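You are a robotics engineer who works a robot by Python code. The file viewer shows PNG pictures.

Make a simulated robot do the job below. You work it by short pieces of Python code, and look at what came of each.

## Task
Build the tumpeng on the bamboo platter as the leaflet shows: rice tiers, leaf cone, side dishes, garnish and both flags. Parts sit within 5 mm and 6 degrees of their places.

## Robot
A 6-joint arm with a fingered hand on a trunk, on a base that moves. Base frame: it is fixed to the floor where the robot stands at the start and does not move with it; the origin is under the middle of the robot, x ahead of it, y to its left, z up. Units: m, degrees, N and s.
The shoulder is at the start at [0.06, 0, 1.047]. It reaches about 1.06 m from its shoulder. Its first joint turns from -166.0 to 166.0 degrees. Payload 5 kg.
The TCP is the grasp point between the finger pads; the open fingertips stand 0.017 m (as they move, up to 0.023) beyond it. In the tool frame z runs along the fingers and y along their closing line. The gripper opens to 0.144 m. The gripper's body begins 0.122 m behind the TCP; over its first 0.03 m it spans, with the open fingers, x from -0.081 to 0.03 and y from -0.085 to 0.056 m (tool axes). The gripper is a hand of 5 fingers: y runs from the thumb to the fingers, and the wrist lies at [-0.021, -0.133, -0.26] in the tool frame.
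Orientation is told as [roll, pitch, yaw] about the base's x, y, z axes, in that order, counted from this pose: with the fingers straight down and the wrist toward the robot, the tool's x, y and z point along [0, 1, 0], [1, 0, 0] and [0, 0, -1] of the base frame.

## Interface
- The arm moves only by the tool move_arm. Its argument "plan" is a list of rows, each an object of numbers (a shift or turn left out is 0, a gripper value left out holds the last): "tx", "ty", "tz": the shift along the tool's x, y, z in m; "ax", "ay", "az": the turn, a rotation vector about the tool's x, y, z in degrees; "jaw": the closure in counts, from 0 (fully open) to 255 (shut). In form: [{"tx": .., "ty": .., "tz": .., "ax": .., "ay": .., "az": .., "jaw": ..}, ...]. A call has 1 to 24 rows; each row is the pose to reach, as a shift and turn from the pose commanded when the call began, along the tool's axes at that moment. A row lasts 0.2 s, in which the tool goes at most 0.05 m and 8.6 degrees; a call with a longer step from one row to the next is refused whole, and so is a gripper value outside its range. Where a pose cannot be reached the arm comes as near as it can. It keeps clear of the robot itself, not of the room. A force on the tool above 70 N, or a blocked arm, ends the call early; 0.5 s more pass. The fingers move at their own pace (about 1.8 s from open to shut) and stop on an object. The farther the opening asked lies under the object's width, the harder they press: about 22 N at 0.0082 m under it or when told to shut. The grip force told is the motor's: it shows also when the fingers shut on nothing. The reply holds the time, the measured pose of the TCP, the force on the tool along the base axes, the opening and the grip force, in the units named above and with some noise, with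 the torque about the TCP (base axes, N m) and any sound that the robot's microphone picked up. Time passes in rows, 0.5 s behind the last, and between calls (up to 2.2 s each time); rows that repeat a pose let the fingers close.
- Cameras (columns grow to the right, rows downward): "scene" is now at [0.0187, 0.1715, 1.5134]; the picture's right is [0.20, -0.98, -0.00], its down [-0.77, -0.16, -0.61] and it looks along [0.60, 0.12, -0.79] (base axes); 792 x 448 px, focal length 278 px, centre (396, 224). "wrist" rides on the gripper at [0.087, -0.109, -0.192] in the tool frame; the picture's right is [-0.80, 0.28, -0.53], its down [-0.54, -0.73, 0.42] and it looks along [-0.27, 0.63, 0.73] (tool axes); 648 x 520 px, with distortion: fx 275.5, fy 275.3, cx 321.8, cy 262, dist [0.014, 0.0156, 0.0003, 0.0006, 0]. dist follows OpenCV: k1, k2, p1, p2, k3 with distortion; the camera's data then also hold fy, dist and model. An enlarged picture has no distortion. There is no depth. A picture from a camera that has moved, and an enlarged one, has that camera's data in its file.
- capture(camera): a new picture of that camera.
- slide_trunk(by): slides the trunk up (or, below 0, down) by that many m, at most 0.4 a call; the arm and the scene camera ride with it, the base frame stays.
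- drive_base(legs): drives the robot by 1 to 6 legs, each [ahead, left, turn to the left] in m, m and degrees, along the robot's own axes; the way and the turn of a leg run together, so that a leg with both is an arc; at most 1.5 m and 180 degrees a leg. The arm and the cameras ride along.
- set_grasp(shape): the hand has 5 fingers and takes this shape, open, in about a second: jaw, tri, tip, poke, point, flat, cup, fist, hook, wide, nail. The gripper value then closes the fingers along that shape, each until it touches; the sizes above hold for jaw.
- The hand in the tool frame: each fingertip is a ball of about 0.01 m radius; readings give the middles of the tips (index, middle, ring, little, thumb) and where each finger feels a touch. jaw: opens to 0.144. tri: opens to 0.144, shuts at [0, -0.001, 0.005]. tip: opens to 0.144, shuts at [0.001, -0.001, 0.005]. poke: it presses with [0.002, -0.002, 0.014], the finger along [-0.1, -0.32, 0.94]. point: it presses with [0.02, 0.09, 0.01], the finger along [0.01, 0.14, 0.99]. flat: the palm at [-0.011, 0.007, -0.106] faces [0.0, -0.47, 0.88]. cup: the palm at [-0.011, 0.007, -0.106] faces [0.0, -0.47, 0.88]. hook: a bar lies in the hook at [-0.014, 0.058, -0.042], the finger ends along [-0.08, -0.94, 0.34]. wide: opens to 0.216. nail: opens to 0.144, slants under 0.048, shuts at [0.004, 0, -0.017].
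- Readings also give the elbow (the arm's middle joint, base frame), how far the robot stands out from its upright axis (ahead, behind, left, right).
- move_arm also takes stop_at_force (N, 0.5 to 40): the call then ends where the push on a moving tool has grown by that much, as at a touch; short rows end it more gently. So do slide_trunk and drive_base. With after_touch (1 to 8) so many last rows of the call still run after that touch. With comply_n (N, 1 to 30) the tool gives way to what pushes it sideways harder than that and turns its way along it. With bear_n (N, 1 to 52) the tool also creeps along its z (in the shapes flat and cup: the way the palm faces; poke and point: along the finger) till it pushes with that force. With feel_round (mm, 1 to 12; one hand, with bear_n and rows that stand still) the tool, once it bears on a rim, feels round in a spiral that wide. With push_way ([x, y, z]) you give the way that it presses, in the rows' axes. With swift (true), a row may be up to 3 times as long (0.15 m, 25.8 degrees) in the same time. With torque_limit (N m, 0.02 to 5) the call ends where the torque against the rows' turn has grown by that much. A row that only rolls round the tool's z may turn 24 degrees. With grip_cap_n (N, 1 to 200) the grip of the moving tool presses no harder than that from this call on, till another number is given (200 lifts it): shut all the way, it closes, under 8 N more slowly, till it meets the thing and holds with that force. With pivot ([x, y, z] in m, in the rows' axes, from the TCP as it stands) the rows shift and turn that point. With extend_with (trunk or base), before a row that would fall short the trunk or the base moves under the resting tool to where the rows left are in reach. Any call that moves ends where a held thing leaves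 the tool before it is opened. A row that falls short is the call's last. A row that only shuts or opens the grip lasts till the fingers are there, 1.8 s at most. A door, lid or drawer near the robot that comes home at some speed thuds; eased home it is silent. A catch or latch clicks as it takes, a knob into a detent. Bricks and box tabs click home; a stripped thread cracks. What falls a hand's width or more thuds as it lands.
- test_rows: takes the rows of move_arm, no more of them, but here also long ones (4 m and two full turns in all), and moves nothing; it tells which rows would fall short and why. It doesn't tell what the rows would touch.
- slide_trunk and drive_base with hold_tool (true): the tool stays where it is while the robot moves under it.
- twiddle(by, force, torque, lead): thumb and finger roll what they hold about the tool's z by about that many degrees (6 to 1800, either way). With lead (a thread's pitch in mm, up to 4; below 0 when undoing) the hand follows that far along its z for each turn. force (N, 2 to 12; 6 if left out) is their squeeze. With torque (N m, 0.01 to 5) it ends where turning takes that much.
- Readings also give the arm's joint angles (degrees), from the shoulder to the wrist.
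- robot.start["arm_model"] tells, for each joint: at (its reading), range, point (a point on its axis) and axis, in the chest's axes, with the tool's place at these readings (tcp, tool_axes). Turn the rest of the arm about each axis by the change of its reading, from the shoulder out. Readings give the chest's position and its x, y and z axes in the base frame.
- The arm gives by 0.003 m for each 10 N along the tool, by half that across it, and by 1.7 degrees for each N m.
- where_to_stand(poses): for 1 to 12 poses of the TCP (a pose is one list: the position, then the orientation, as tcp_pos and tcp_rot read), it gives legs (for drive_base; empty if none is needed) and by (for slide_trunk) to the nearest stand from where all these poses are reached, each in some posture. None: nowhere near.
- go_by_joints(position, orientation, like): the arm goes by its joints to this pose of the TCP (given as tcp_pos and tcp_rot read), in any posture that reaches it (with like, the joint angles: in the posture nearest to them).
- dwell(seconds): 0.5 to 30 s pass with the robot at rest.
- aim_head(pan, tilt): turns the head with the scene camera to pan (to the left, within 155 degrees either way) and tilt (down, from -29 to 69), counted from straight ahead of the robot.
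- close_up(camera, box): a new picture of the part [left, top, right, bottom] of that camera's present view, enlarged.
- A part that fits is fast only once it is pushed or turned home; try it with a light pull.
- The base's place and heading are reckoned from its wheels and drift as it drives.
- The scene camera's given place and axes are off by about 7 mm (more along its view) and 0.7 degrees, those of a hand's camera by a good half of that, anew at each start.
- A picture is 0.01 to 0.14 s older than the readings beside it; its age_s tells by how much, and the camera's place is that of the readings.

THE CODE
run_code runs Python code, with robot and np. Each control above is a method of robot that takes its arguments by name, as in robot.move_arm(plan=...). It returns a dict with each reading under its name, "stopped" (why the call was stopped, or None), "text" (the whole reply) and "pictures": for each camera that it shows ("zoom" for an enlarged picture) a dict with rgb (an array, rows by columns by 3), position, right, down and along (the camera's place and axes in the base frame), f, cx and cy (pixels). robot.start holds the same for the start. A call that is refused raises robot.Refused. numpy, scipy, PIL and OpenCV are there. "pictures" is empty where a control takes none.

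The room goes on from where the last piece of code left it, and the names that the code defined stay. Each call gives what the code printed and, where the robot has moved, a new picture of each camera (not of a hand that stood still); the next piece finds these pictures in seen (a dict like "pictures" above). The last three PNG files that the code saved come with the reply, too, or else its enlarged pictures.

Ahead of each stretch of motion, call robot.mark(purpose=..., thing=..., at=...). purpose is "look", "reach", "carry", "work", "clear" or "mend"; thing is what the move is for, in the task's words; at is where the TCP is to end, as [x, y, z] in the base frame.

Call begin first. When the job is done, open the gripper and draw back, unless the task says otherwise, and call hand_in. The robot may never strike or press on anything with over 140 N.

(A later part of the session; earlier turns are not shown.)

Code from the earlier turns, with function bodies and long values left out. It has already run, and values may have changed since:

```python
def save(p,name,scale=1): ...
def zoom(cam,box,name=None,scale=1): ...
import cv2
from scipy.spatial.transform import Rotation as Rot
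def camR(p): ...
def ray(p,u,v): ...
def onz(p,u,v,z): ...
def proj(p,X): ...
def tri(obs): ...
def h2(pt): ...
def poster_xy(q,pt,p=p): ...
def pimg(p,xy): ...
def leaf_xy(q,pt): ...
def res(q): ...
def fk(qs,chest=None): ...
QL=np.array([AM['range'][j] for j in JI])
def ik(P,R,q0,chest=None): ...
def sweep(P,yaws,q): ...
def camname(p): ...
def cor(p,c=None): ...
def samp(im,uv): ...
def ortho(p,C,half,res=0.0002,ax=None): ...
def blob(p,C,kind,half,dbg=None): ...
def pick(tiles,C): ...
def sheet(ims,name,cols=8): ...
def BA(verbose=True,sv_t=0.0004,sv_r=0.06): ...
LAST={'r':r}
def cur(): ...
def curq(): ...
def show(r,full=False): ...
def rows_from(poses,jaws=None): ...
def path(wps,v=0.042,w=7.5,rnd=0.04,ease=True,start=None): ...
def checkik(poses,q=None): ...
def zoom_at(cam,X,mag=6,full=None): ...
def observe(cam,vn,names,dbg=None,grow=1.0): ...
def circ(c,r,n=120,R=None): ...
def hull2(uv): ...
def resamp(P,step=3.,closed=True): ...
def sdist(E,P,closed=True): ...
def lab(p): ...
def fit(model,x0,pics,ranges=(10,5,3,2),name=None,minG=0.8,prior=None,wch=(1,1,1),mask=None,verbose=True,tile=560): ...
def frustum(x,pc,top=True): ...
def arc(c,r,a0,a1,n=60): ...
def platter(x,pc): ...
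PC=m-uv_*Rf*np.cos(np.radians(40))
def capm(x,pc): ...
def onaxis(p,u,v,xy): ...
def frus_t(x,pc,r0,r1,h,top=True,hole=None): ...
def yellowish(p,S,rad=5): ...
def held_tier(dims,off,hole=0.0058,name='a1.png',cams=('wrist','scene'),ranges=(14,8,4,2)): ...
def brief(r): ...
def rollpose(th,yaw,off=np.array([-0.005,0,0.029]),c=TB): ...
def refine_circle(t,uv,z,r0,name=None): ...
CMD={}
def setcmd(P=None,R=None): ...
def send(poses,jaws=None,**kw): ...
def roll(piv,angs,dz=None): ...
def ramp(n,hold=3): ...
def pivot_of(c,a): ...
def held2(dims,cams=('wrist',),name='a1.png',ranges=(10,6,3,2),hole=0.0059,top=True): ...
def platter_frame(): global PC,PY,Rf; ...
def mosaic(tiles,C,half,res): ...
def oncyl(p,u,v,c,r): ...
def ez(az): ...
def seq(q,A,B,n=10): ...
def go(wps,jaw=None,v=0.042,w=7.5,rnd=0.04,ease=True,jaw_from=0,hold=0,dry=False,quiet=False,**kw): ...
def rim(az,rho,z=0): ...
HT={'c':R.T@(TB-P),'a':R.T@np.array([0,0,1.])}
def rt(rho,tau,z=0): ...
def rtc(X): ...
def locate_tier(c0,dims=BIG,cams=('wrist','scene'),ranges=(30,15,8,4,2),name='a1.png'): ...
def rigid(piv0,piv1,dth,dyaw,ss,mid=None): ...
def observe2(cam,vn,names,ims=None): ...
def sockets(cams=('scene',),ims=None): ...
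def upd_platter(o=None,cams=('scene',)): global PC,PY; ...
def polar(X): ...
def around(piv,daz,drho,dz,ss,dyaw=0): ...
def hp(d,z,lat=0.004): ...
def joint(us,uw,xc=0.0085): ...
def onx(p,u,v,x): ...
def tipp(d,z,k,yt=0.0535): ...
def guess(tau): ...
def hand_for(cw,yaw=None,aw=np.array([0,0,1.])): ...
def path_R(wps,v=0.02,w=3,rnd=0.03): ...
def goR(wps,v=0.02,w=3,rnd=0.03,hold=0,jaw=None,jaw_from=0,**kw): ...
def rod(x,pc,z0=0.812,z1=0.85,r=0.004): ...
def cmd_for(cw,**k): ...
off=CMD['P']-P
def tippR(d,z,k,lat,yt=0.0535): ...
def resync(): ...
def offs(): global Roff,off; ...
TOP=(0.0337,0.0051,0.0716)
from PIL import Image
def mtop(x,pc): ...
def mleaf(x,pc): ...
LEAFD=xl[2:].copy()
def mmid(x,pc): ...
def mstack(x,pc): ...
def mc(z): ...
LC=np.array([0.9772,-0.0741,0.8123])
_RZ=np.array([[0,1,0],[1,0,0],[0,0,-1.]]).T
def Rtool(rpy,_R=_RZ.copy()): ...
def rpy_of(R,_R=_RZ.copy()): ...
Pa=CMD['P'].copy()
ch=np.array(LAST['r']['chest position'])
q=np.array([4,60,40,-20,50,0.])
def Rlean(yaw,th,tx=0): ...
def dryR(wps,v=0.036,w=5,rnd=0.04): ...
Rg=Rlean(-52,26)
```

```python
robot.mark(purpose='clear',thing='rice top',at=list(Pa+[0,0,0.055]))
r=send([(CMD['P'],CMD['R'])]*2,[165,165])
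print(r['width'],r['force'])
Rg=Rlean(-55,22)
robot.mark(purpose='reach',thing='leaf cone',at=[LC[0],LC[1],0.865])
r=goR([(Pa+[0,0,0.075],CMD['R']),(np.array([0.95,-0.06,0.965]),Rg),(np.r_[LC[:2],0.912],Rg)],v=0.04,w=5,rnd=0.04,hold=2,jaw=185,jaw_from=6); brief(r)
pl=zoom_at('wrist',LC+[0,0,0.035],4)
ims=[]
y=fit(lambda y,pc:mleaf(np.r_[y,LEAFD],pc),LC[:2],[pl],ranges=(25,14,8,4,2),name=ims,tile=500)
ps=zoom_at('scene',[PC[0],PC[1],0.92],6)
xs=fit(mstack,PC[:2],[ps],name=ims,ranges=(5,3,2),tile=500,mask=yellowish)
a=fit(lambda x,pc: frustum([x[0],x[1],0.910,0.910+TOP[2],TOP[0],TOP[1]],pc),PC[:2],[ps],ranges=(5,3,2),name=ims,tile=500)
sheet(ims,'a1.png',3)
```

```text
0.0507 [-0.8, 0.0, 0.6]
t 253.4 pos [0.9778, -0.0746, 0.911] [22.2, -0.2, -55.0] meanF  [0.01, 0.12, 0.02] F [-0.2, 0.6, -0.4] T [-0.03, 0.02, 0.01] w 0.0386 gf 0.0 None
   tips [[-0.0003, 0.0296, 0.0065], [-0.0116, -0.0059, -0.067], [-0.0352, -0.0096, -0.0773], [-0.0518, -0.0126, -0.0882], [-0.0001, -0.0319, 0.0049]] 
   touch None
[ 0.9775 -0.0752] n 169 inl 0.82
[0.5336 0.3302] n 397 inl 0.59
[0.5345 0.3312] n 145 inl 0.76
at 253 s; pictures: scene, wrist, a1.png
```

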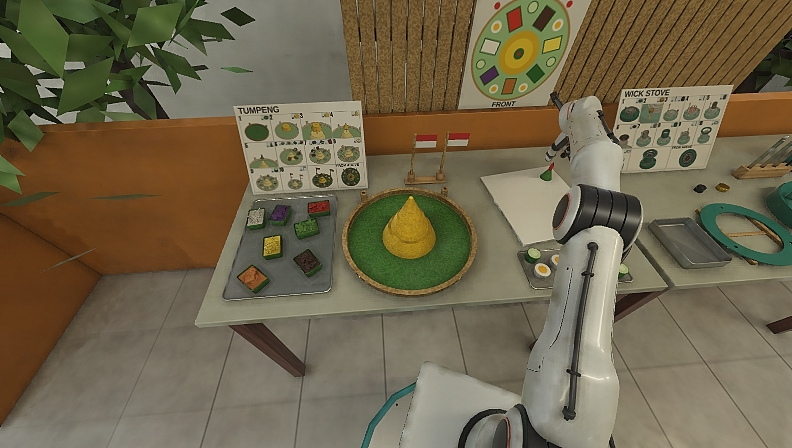

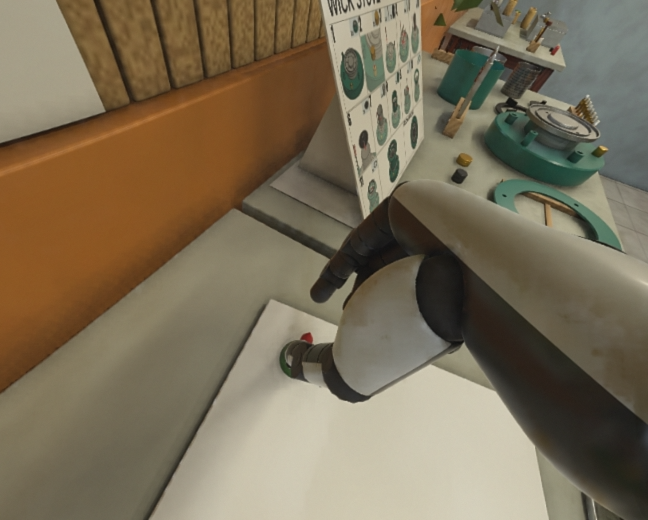

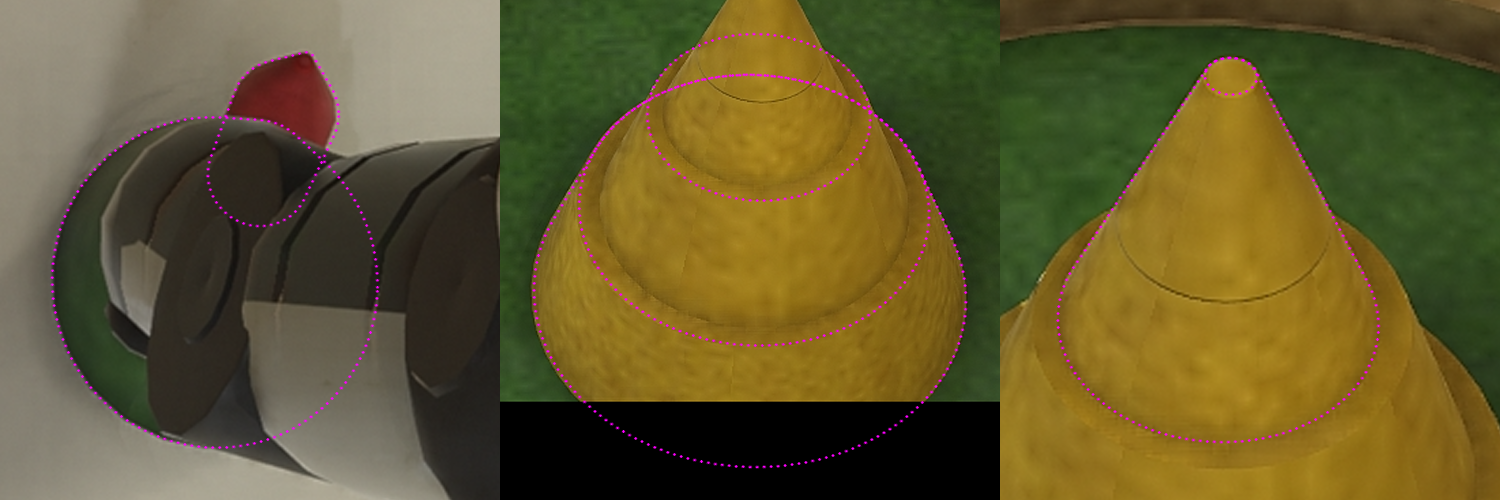

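```python
LC=np.r_[y,0.8123]; offs(); print(off)
Pg=LC+[0,0,0.049]-Rg@np.array([0,-0.0008,0.005])
r=goR([(Pg+off,CMD['R'])],v=0.018)
r=send([(CMD['P'],CMD['R'])]*6,[255]*6,grip_cap_n=12); brief(r)
P,R=cur(); HT['c']=R.T@(LC-P); HT['a']=R.T@np.array([0,0,1.])
def heldleaf(cams=('wrist',),name='a1.png',ranges=(14,8,4,2)):
    P,R=cur(); c0=P+R@HT['c']; a0=R@HT['a']; Rb=Rot.align_vectors([a0],[[0,0,1]])[0].as_matrix()
    r0,r1,h1,rc,h2,h3=LEAFD
    def model(x,pc):
        Rr=Rb@Rot.from_rotvec([x[3],x[4],0]).as_matrix(); c=np.array(x[:3]); f=lambda h,r:proj(pc,circ(c+Rr[:,2]*h,r,R=Rr))
        return [(hull2(np.vstack([f(0,r0),f(h1,r1)])),True),(hull2(np.vstack([f(h1,rc),f(h2,rc),f(h3,0.0008)])),True)]
    pics=[zoom_at(c,c0+a0*0.035,4 if c=='wrist' else 6) for c in cams]; x0=np.r_[c0,0,0]
    x=fit(model,x0,pics,name=name,tile=500,ranges=ranges,prior=lambda x:(x-x0)/[.003,.003,.003,.1,.1],verbose=False)
    a=(Rb@Rot.from_rotvec([x[3],x[4],0]).as_matrix())[:,2]
    print('base',x[:3],'axis',a,'in tool',R.T@(x[:3]-P),R.T@a,'was',HT)
    return R.T@(x[:3]-P),R.T@a
_=heldleaf()
```

```text
[-0.0006  0.0005  0.001 ]
t 257.3 pos [0.9757, -0.0783, 0.8661] [22.1, -0.2, -55.1] meanF  [-0.08, 0.0, -0.17] F [0.4, -0.1, 0.4] T [0.01, -0.01, 0.01] w 0.0088 gf 12.0 None
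   tips [[0.0013, 0.011, 0.0058], [-0.0121, -0.0045, -0.0821], [-0.0355, -0.0082, -0.0923], [-0.052, -0.0088, -0.1], [0.0001, -0.0169, 0.0035]] 
   touch  [[0.0017, 0.0037, 0.0058], -, -, -, [-0.0003, -0.0077, 0.0032]]
base [ 0.9774 -0.0755  0.8127] axis [-0.0001 -0.0104  0.9999] in tool [-0.0173 -0.0015  0.0506] [ 0.3706  0.012  -0.9287] was {'c': array([-0.0172, -0.0017,  0.0511]), 'a': array([ 0.3762,  0.0035, -0.9265])}
at 257 s; pictures: scene, wrist, a1.png
```

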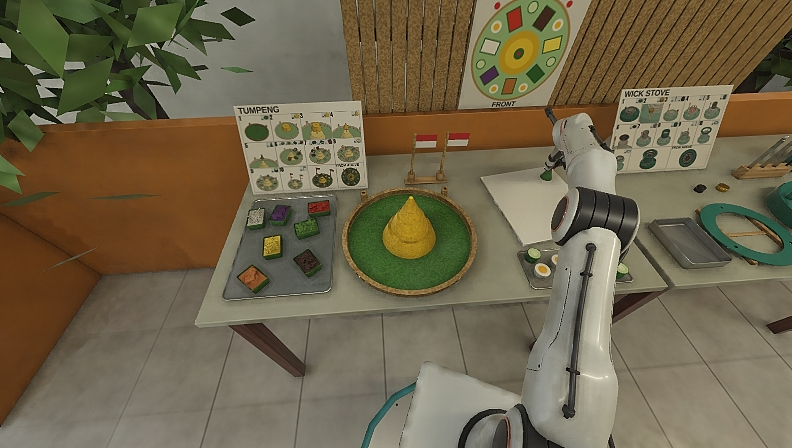

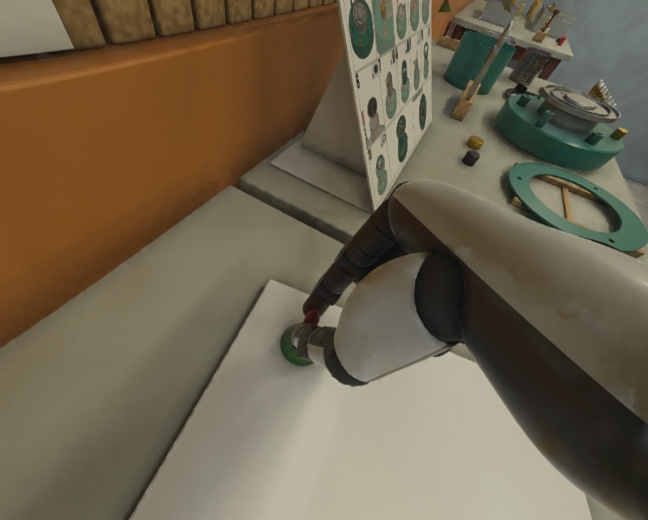

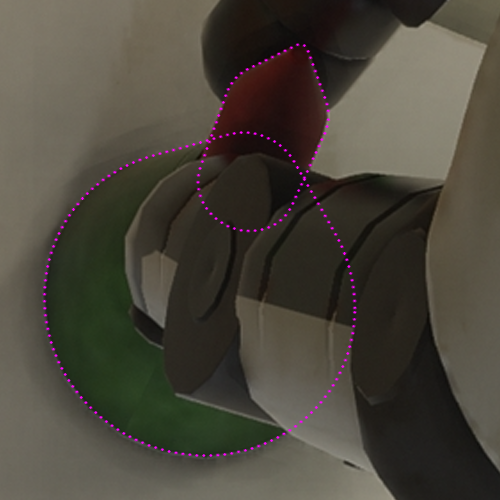

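```python
offs(); TIP=np.array([0.5345,0.3312,0.9816])
Pt,Rt=cmd_for([TIP[0],TIP[1],0.992],yaw=-15)
Pa=CMD['P'].copy()
wps=[(Pa+[0,0,0.06],CMD['R']),(np.array([0.80,0.08,1.055]),Rt),(Pt+[0.01,-0.01,0.014],Rt),(Pt,Rt)]
ps_=dryR(wps,v=0.038)
robot.mark(purpose='carry',thing='leaf cone',at=[float(Pt[0]),float(Pt[1]),1.005])
r=goR(wps,v=0.038,w=5,rnd=0.04,hold=2); brief(r)
hl=heldleaf(('wrist','scene'))
ps=zoom_at('scene',[PC[0],PC[1],0.98],6); save(ps,'a2.png',1.5)
pw=zoom_at('wrist',[PC[0],PC[1],0.98],3); save(pw,'a3.png',1.5)
```

```text
20 (np.float64(0.0), np.float64(8.5), np.float64(48.0), array([-53.,  14.,  96., -72.,  96., 113.]))
t 262.3 pos [0.5321, 0.33, 1.0456] [22.3, 0.1, -70.3] meanF  [-0.03, 0.23, -0.27] F [0.2, 1.1, -0.4] T [0.02, 0.02, 0.0] w 0.0087 gf 11.9 None
   tips [[0.0013, 0.011, 0.0058], [-0.012, -0.003, -0.0831], [-0.0362, -0.0062, -0.0936], [-0.053, -0.0065, -0.1002], [0.0001, -0.0169, 0.0035]] 
   touch  [[0.001, 0.0044, 0.006], -, -, -, [0.0001, -0.0081, 0.0046]]
base [0.5339 0.3335 0.9929] axis [-0.0011 -0.0192  0.9998] in tool [-0.0173 -0.0026  0.0499] [ 0.3725  0.016  -0.9279] was {'c': array([-0.0172, -0.0017,  0.0511]), 'a': array([ 0.3762,  0.0035, -0.9265])}
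at 262 s; pictures: scene, wrist, a1.png, a2.png, a3.png
```

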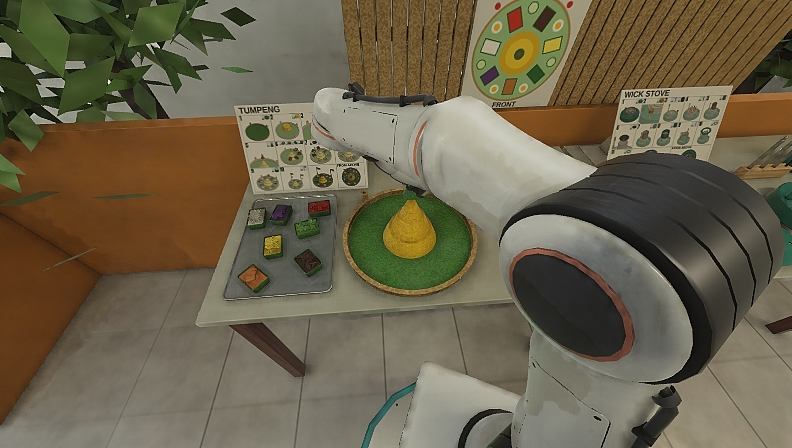

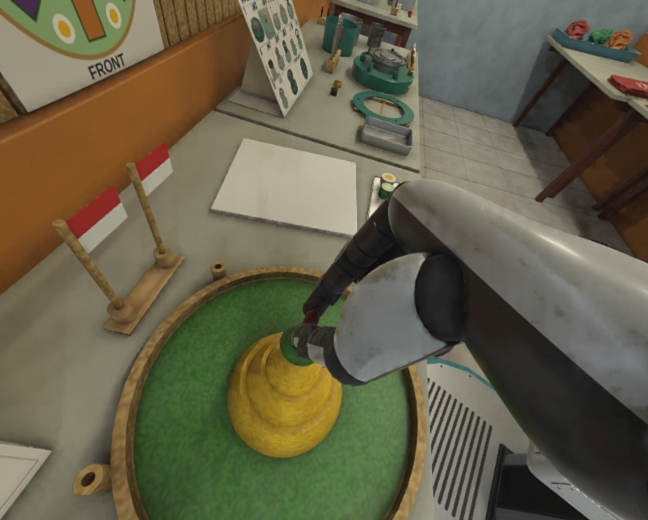

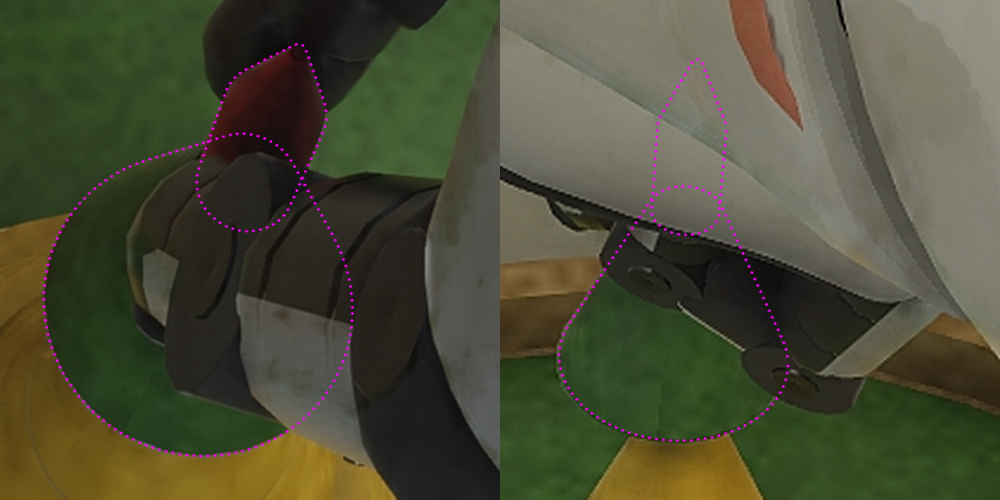

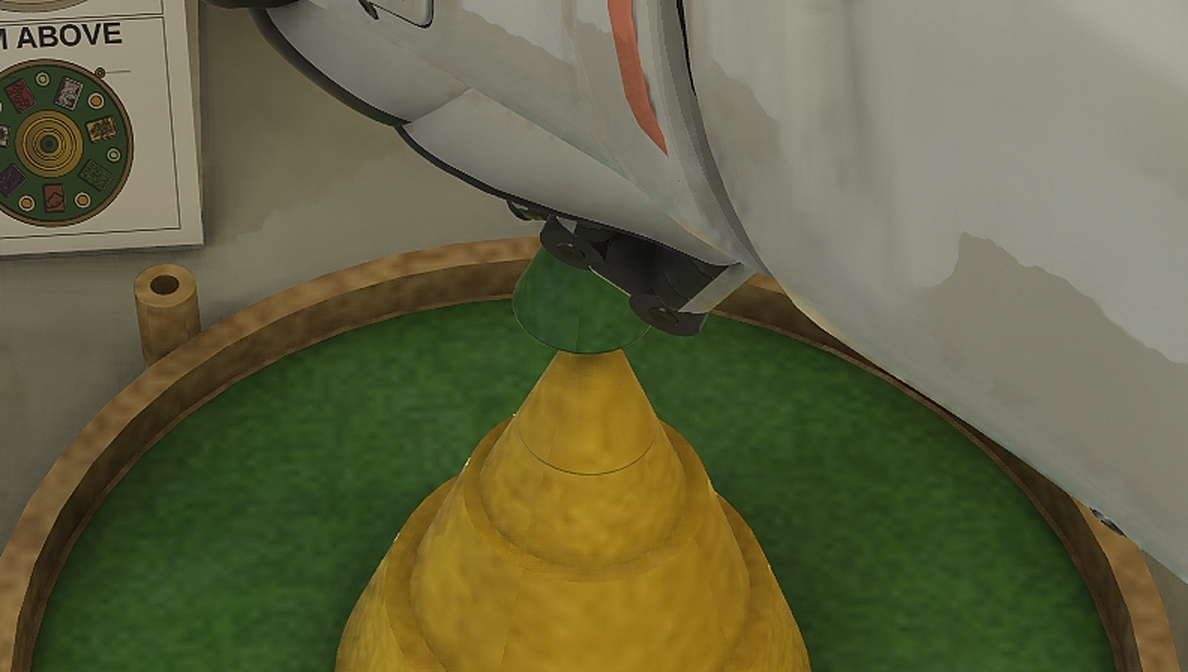

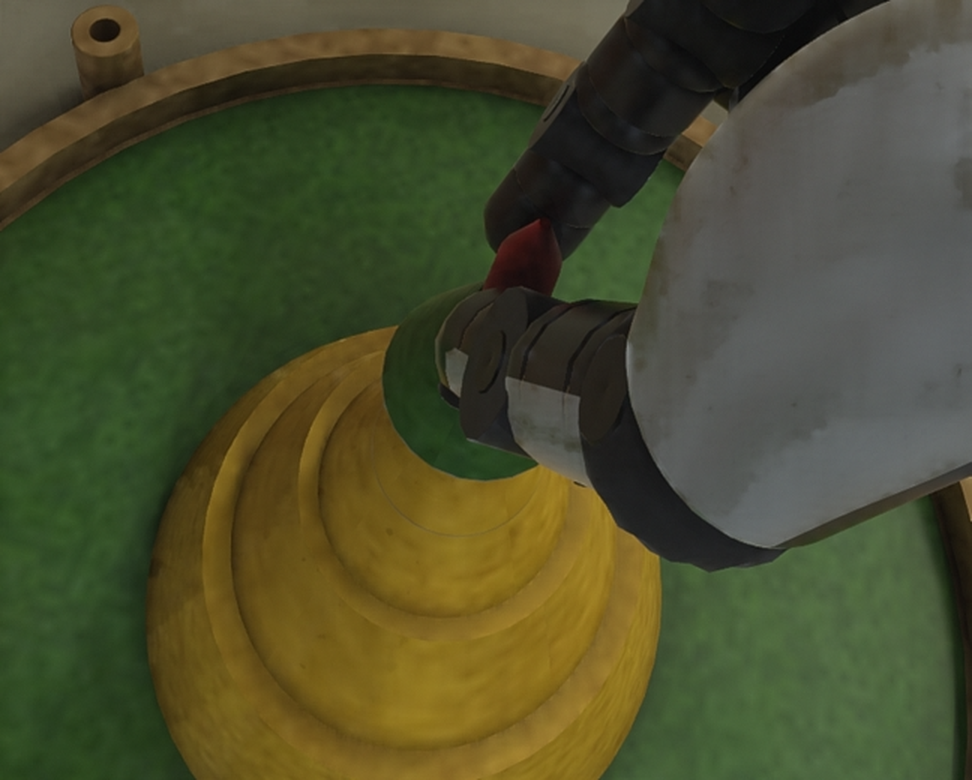

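```python
Pa,Ra=CMD['P']+[0.0005,-0.0018,0],CMD['R'].copy()
r=send([(Pa+[0,0,-d],Ra) for d in (0.004,0.009,0.014,0.019,0.024,0.029,0.033,0.036,0.039,0.041,0.043,0.045,0.047,0.049,0.051)],stop_at_force=2.5); brief(r)
HT['c'],HT['a']=hl
hl=heldleaf(('wrist','scene'))
ps=zoom_at('scene',[PC[0],PC[1],0.96],6); save(ps,'a2.png',1.5)
pw=zoom_at('wrist',[PC[0],PC[1],0.96],3); save(pw,'a3.png',1.5)
```

```text
t 265.4 pos [0.5316, 0.3277, 1.0027] [22.3, 0.1, -70.3] meanF None F [-0.5, -0.1, 1.1] T [0.02, 0.0, -0.04] w 0.0084 gf 12.0 stopped in row 13: the force on the tool changed by as much as was asked; the commanded pose now lies on the row's line, as far along as the tool got
   tips [[0.0013, 0.011, 0.0058], [-0.012, -0.003, -0.0831], [-0.0362, -0.0062, -0.0936], [-0.053, -0.0065, -0.1002], [0.0004, -0.0167, 0.0039]] 
   touch  [[0.0023, 0.0043, 0.0048], -, -, -, [0.0006, -0.0088, 0.0036]]
base [0.5343 0.3306 0.9503] axis [ 0.0065 -0.0155  0.9999] in tool [-0.0166 -0.0017  0.0498] [ 0.3802  0.015  -0.9248] was {'c': array([-0.0173, -0.0026,  0.0499]), 'a': array([ 0.3725,  0.016 , -0.9279])}
at 265 s; pictures: scene, wrist, a1.png, a2.png, a3.png
```

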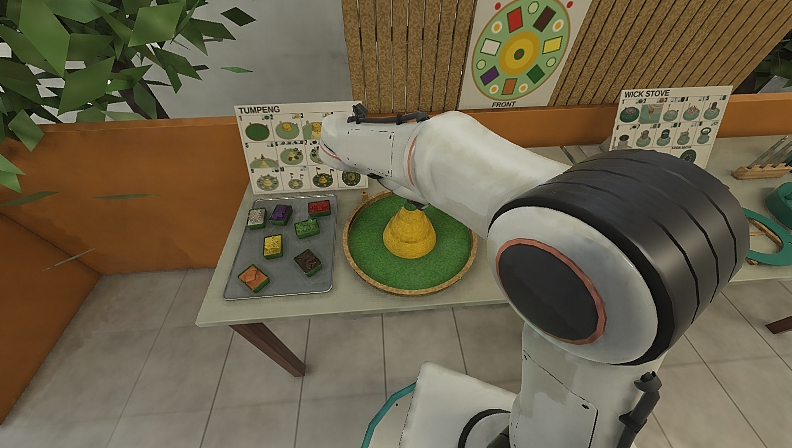

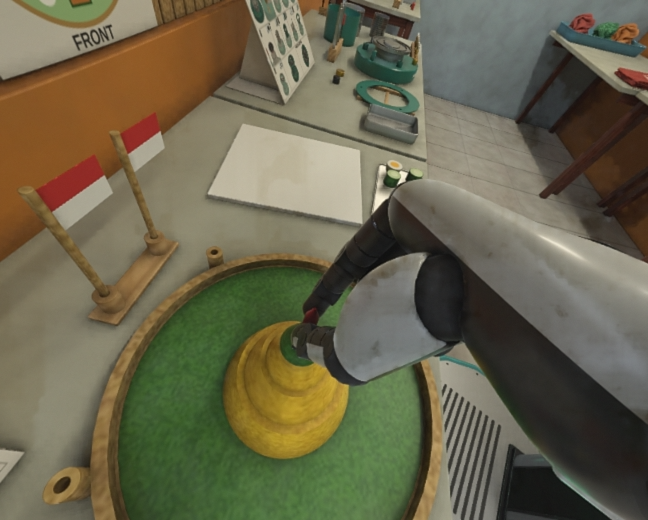

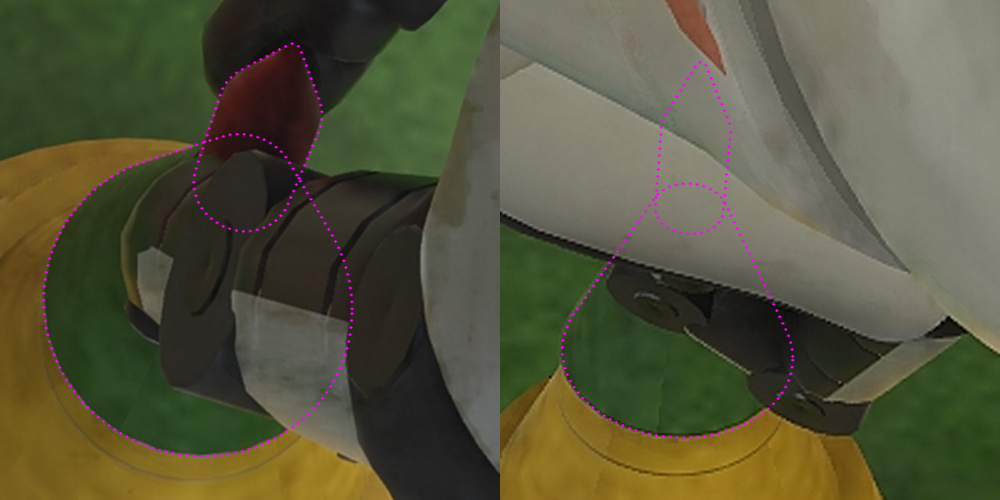

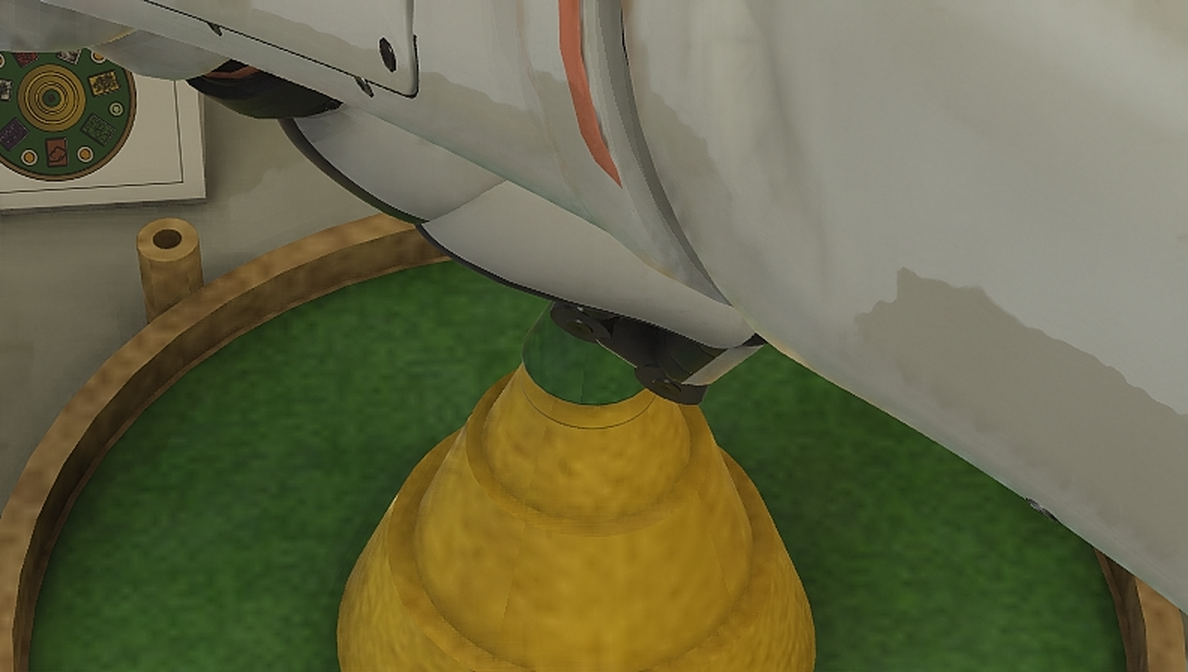

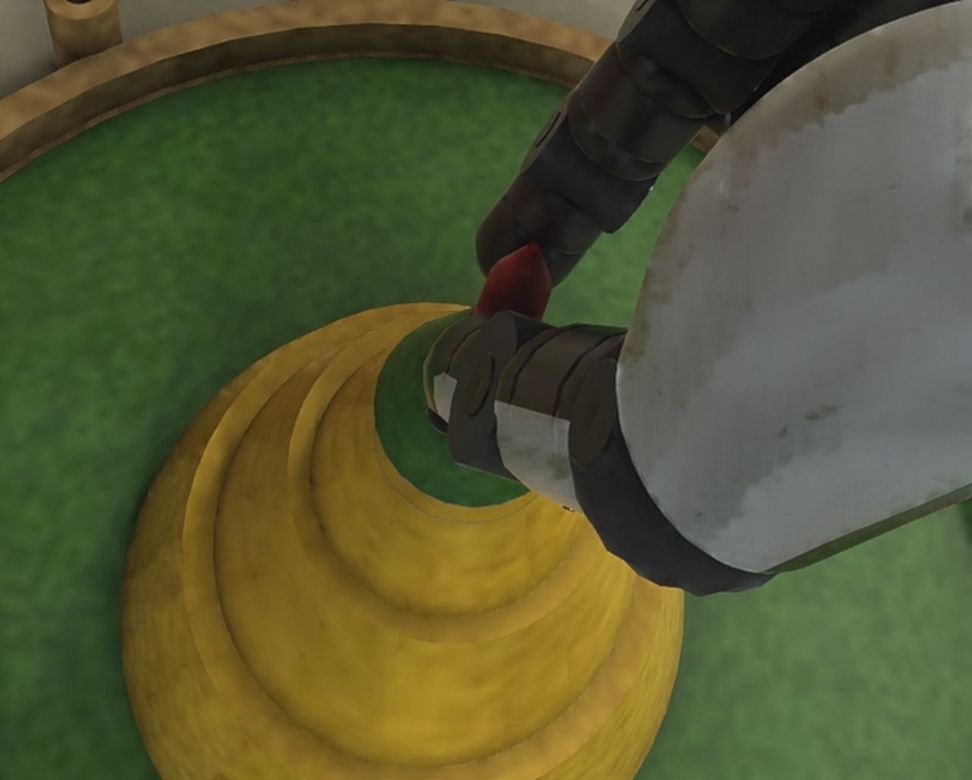

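```python
DZ1=zoom('scene',[236,190,368,264.67]); save(DZ1,'a1.png',2)
DZ2=zoom('scene',[222,226,354,300.67]); save(DZ2,'a2.png',2)
print(DZ1['rgb'].shape)
```

```text
(448, 792, 3)
at 265 s; pictures: a1.png, a2.png
```

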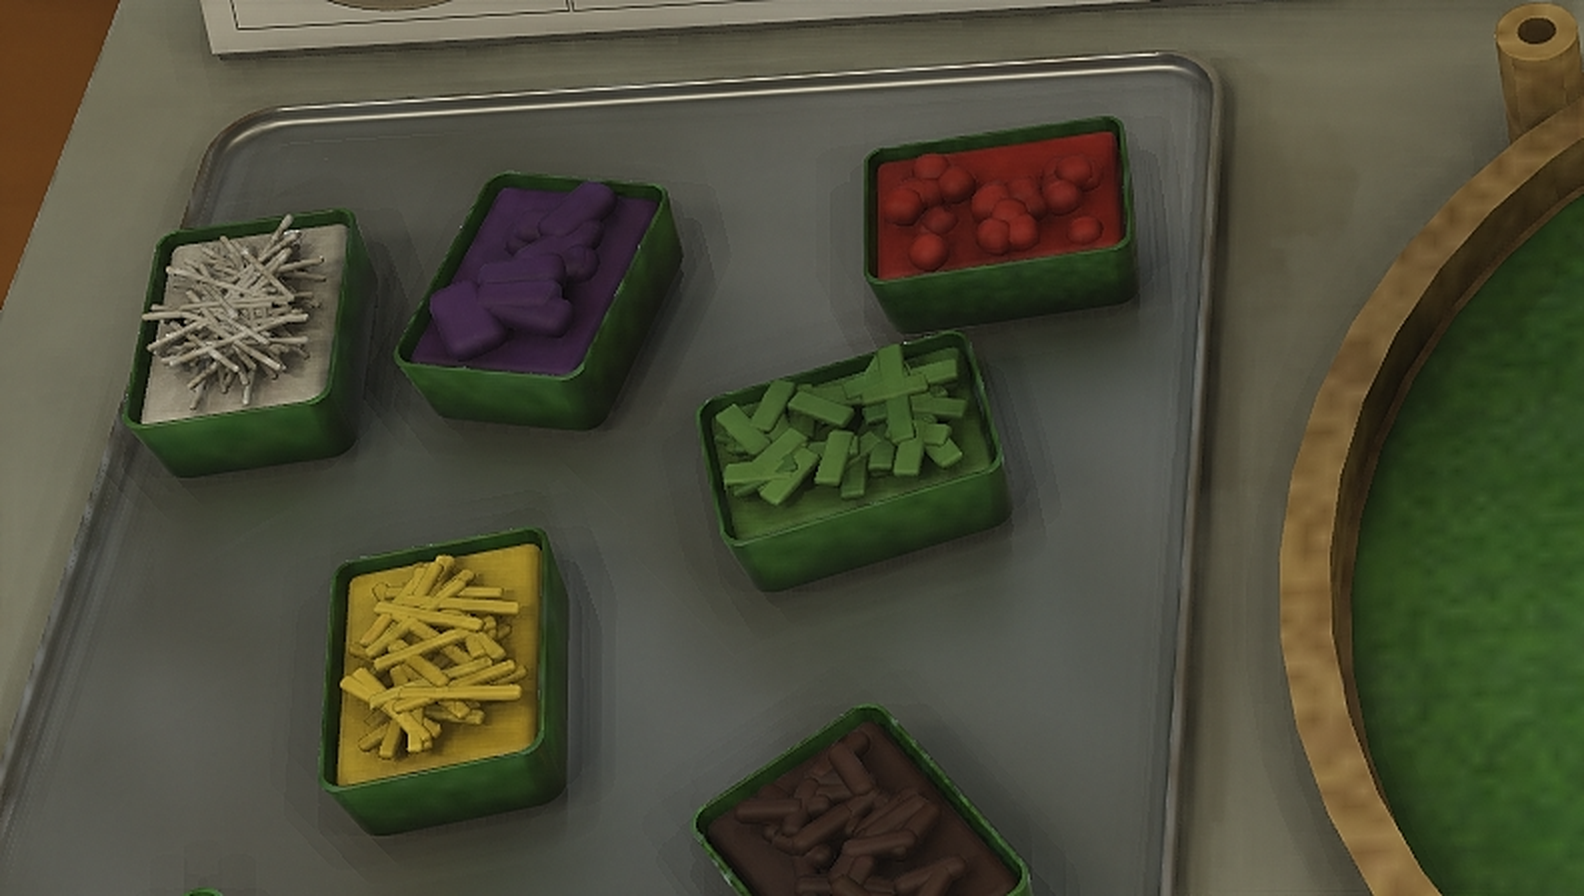

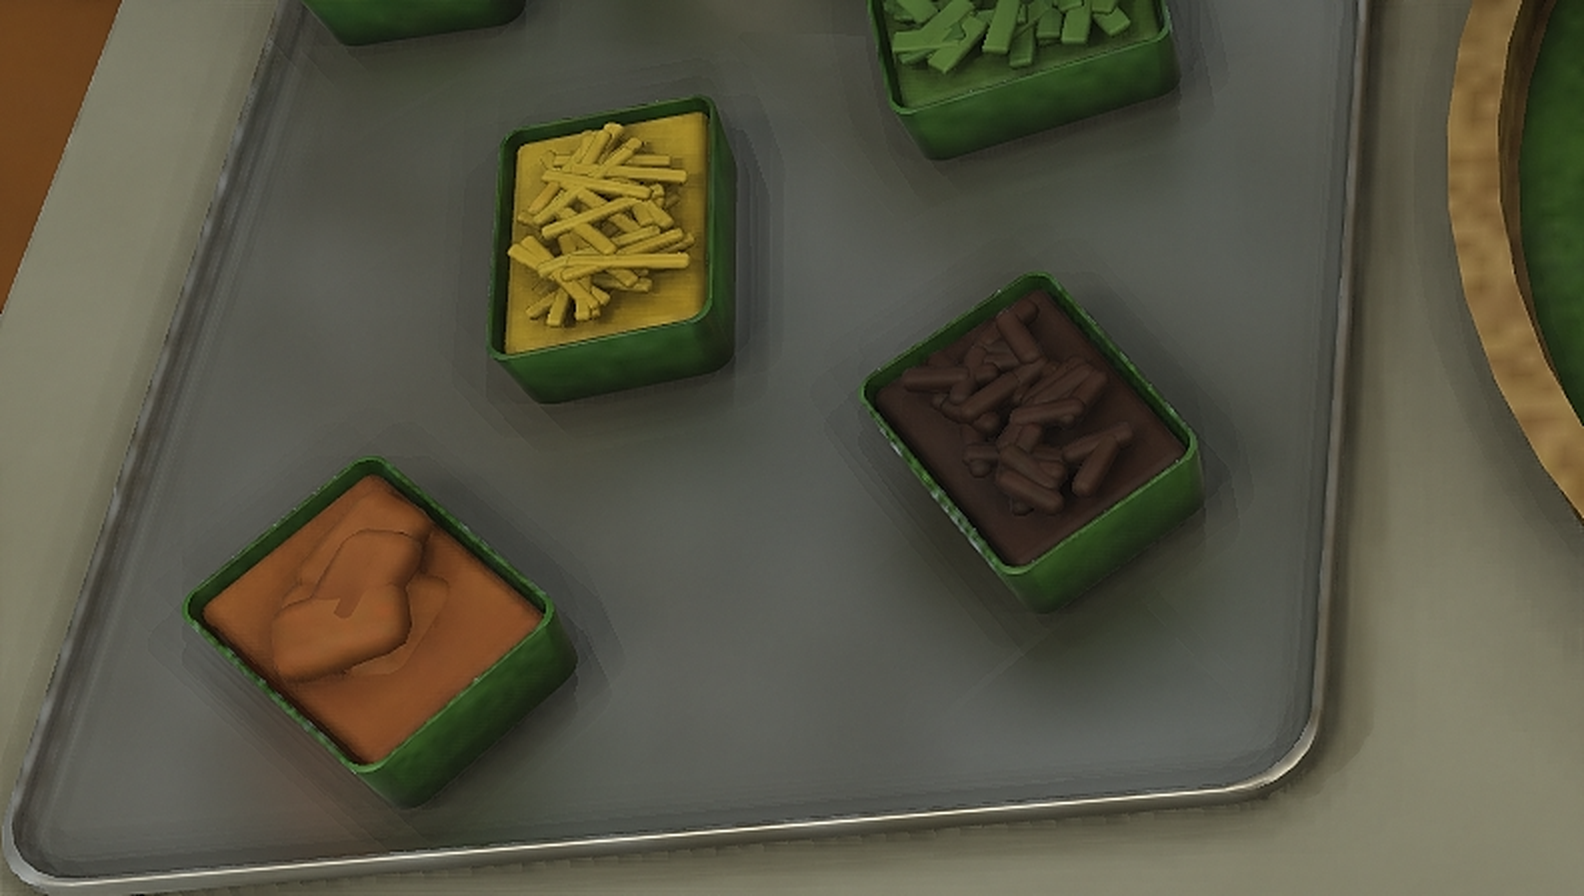

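```python
def rrect(L,W,rc,n=5):
    out=[]
    for k,(sx,sy) in enumerate(((1,1),(-1,1),(-1,-1),(1,-1))):
        for a in np.linspace(k*np.pi/2,(k+1)*np.pi/2,n): out.append([sx*(L/2-rc)+rc*np.cos(a),sy*(W/2-rc)+rc*np.sin(a),0])
    return np.array(out)
def Rz(d): return Rot.from_euler('z',d,degrees=True).as_matrix()
def boxm(pc,c,Rb,L,W,H,rc=0.004,tap=0.0):
    A=proj(pc,rrect(L-2*tap,W-2*tap,rc)@Rb.T+c); B=proj(pc,(rrect(L,W,rc)+[0,0,H])@Rb.T+c)
    return [(hull2(np.vstack([A,B])),True),(B,True)]
corn={'white':(DZ1,[(160,232),(355,205),(330,400),(122,425)]),'purple':(DZ1,[(495,170),(668,183),(583,378),(392,362)]),'red':(DZ1,[(863,150),(1123,113),(1135,245),(863,280)]),
 'green':(DZ1,[(695,403),(967,328),(1004,467),(725,545)]),'yellow':(DZ2,[(500,130),(715,92),(712,320),(485,360)]),'brown':(DZ2,[(1037,268),(1203,445),(1015,578),(855,393)]),'orange':(DZ2,[(370,452),(560,610),(365,778),(177,608)])}
DI={}; ims=[]; ZT=0.803
for k,(p,cs) in corn.items():
    X=np.array([onz(cor(p),u/2,v/2,0.833) for u,v in cs]); c=X.mean(0); e1=(X[1]-X[0]+X[2]-X[3])/2; e2=(X[3]-X[0]+X[2]-X[1])/2
    if np.linalg.norm(e1)<np.linalg.norm(e2): e1,e2=e2,e1
    th=np.degrees(np.arctan2(e1[1],e1[0]))
    xx=fit(lambda x,pc:boxm(pc,np.array([x[0],x[1],ZT]),Rz(x[2]),x[3],x[4],x[5],0.004,x[6]),[c[0],c[1],th,np.linalg.norm(e1),np.linalg.norm(e2),0.03,0],[p],ranges=(5,3,2,1.5),name=ims,tile=390,wch=(0.6,1.5,1))
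    DI[k]=xx
sheet(ims,'a1.png',4)
```

```text
[   0.4239    0.8269 -149.2172    0.0726    0.052     0.0299    0.0027] n 238 inl 0.92
[   0.4608    0.756  -167.1209    0.0715    0.0518    0.0355    0.0025] n 233 inl 0.94
[  0.5321   0.653  -58.6006   0.0735   0.0519   0.0311   0.003 ] n 230 inl 0.97
[  0.4414   0.6449 -48.0461   0.0737   0.052    0.0331   0.0038] n 270 inl 0.93
[   0.3448    0.7063 -146.1297    0.0721    0.0522    0.0312    0.0027] n 267 inl 0.97
[   0.3316    0.5749 -117.03      0.0721    0.0523    0.0313    0.0014] n 290 inl 0.94
[   0.236     0.6929 -106.677     0.0724    0.0524    0.0282    0.0001] n 304 inl 0.95
at 265 s; pictures: a1.png
```

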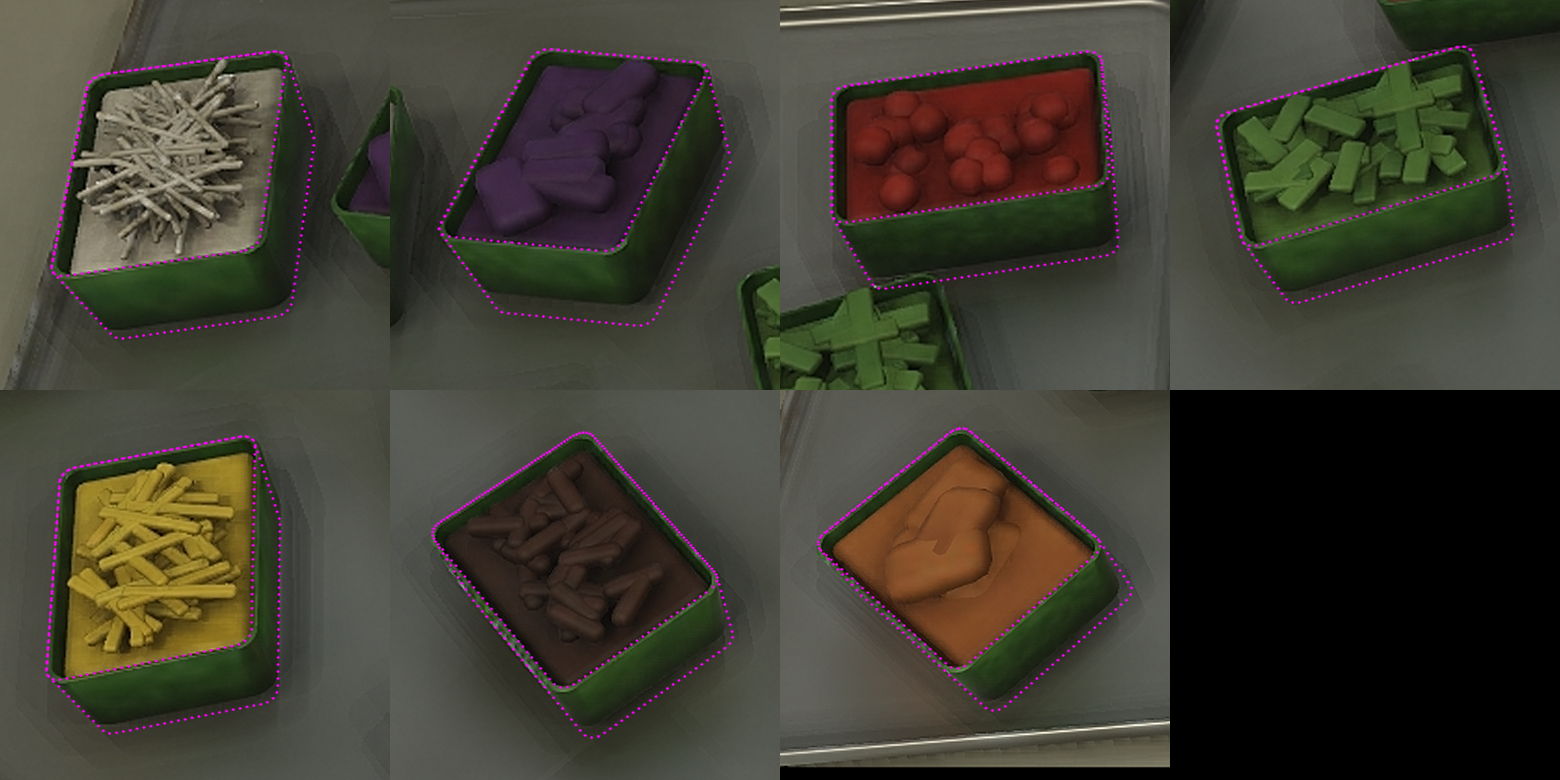

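```python
ims=[]
for k,(p,cs) in corn.items():
    X=np.array([onz(cor(p),u/2,v/2,0.827) for u,v in cs]); c=X.mean(0)
    xx=fit(lambda x,pc:boxm(pc,np.array([x[0],x[1],ZT]),Rz(x[2]),x[3],x[4],x[5],0.004,0),[c[0],c[1],DI[k][2],0.073,0.0527,0.024],[p],ranges=(6,4,2,1.5),name=ims,tile=390,wch=(0.6,1.5,1))
    DI[k]=xx
sheet(ims,'a1.png',4)
LZ=zoom('scene',[290,140,422,214.67])
im=LZ['rgb'][140:300,290:470]
Image.fromarray(cv2.resize(im,None,fx=6,fy=6,interpolation=cv2.INTER_CUBIC)).save('a2.png')
LZ2=zoom('scene',[250,120,382,194.67])
Image.fromarray(cv2.resize(LZ2['rgb'][100:270,130:560],None,fx=3.6,fy=3.6,interpolation=cv2.INTER_CUBIC)).save('a3.png')
```

```text
[   0.4278    0.8329 -149.1192    0.0732    0.0524    0.0235] n 240 inl 0.95
[   0.4687    0.7661 -166.998     0.0726    0.0527    0.0235] n 242 inl 0.97
[  0.5382   0.6572 -58.5629   0.0684   0.0526   0.0238] n 237 inl 0.97
[  0.4474   0.6514 -48.0288   0.0746   0.0527   0.0236] n 259 inl 0.96
[   0.3487    0.7124 -146.155     0.0731    0.0526    0.0233] n 284 inl 0.95
[   0.3355    0.5795 -117.0051    0.073     0.0528    0.023 ] n 298 inl 0.95
[   0.2375    0.6964 -106.6312    0.0729    0.0528    0.0235] n 320 inl 0.97
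at 265 s; pictures: a1.png, a2.png, a3.png
```

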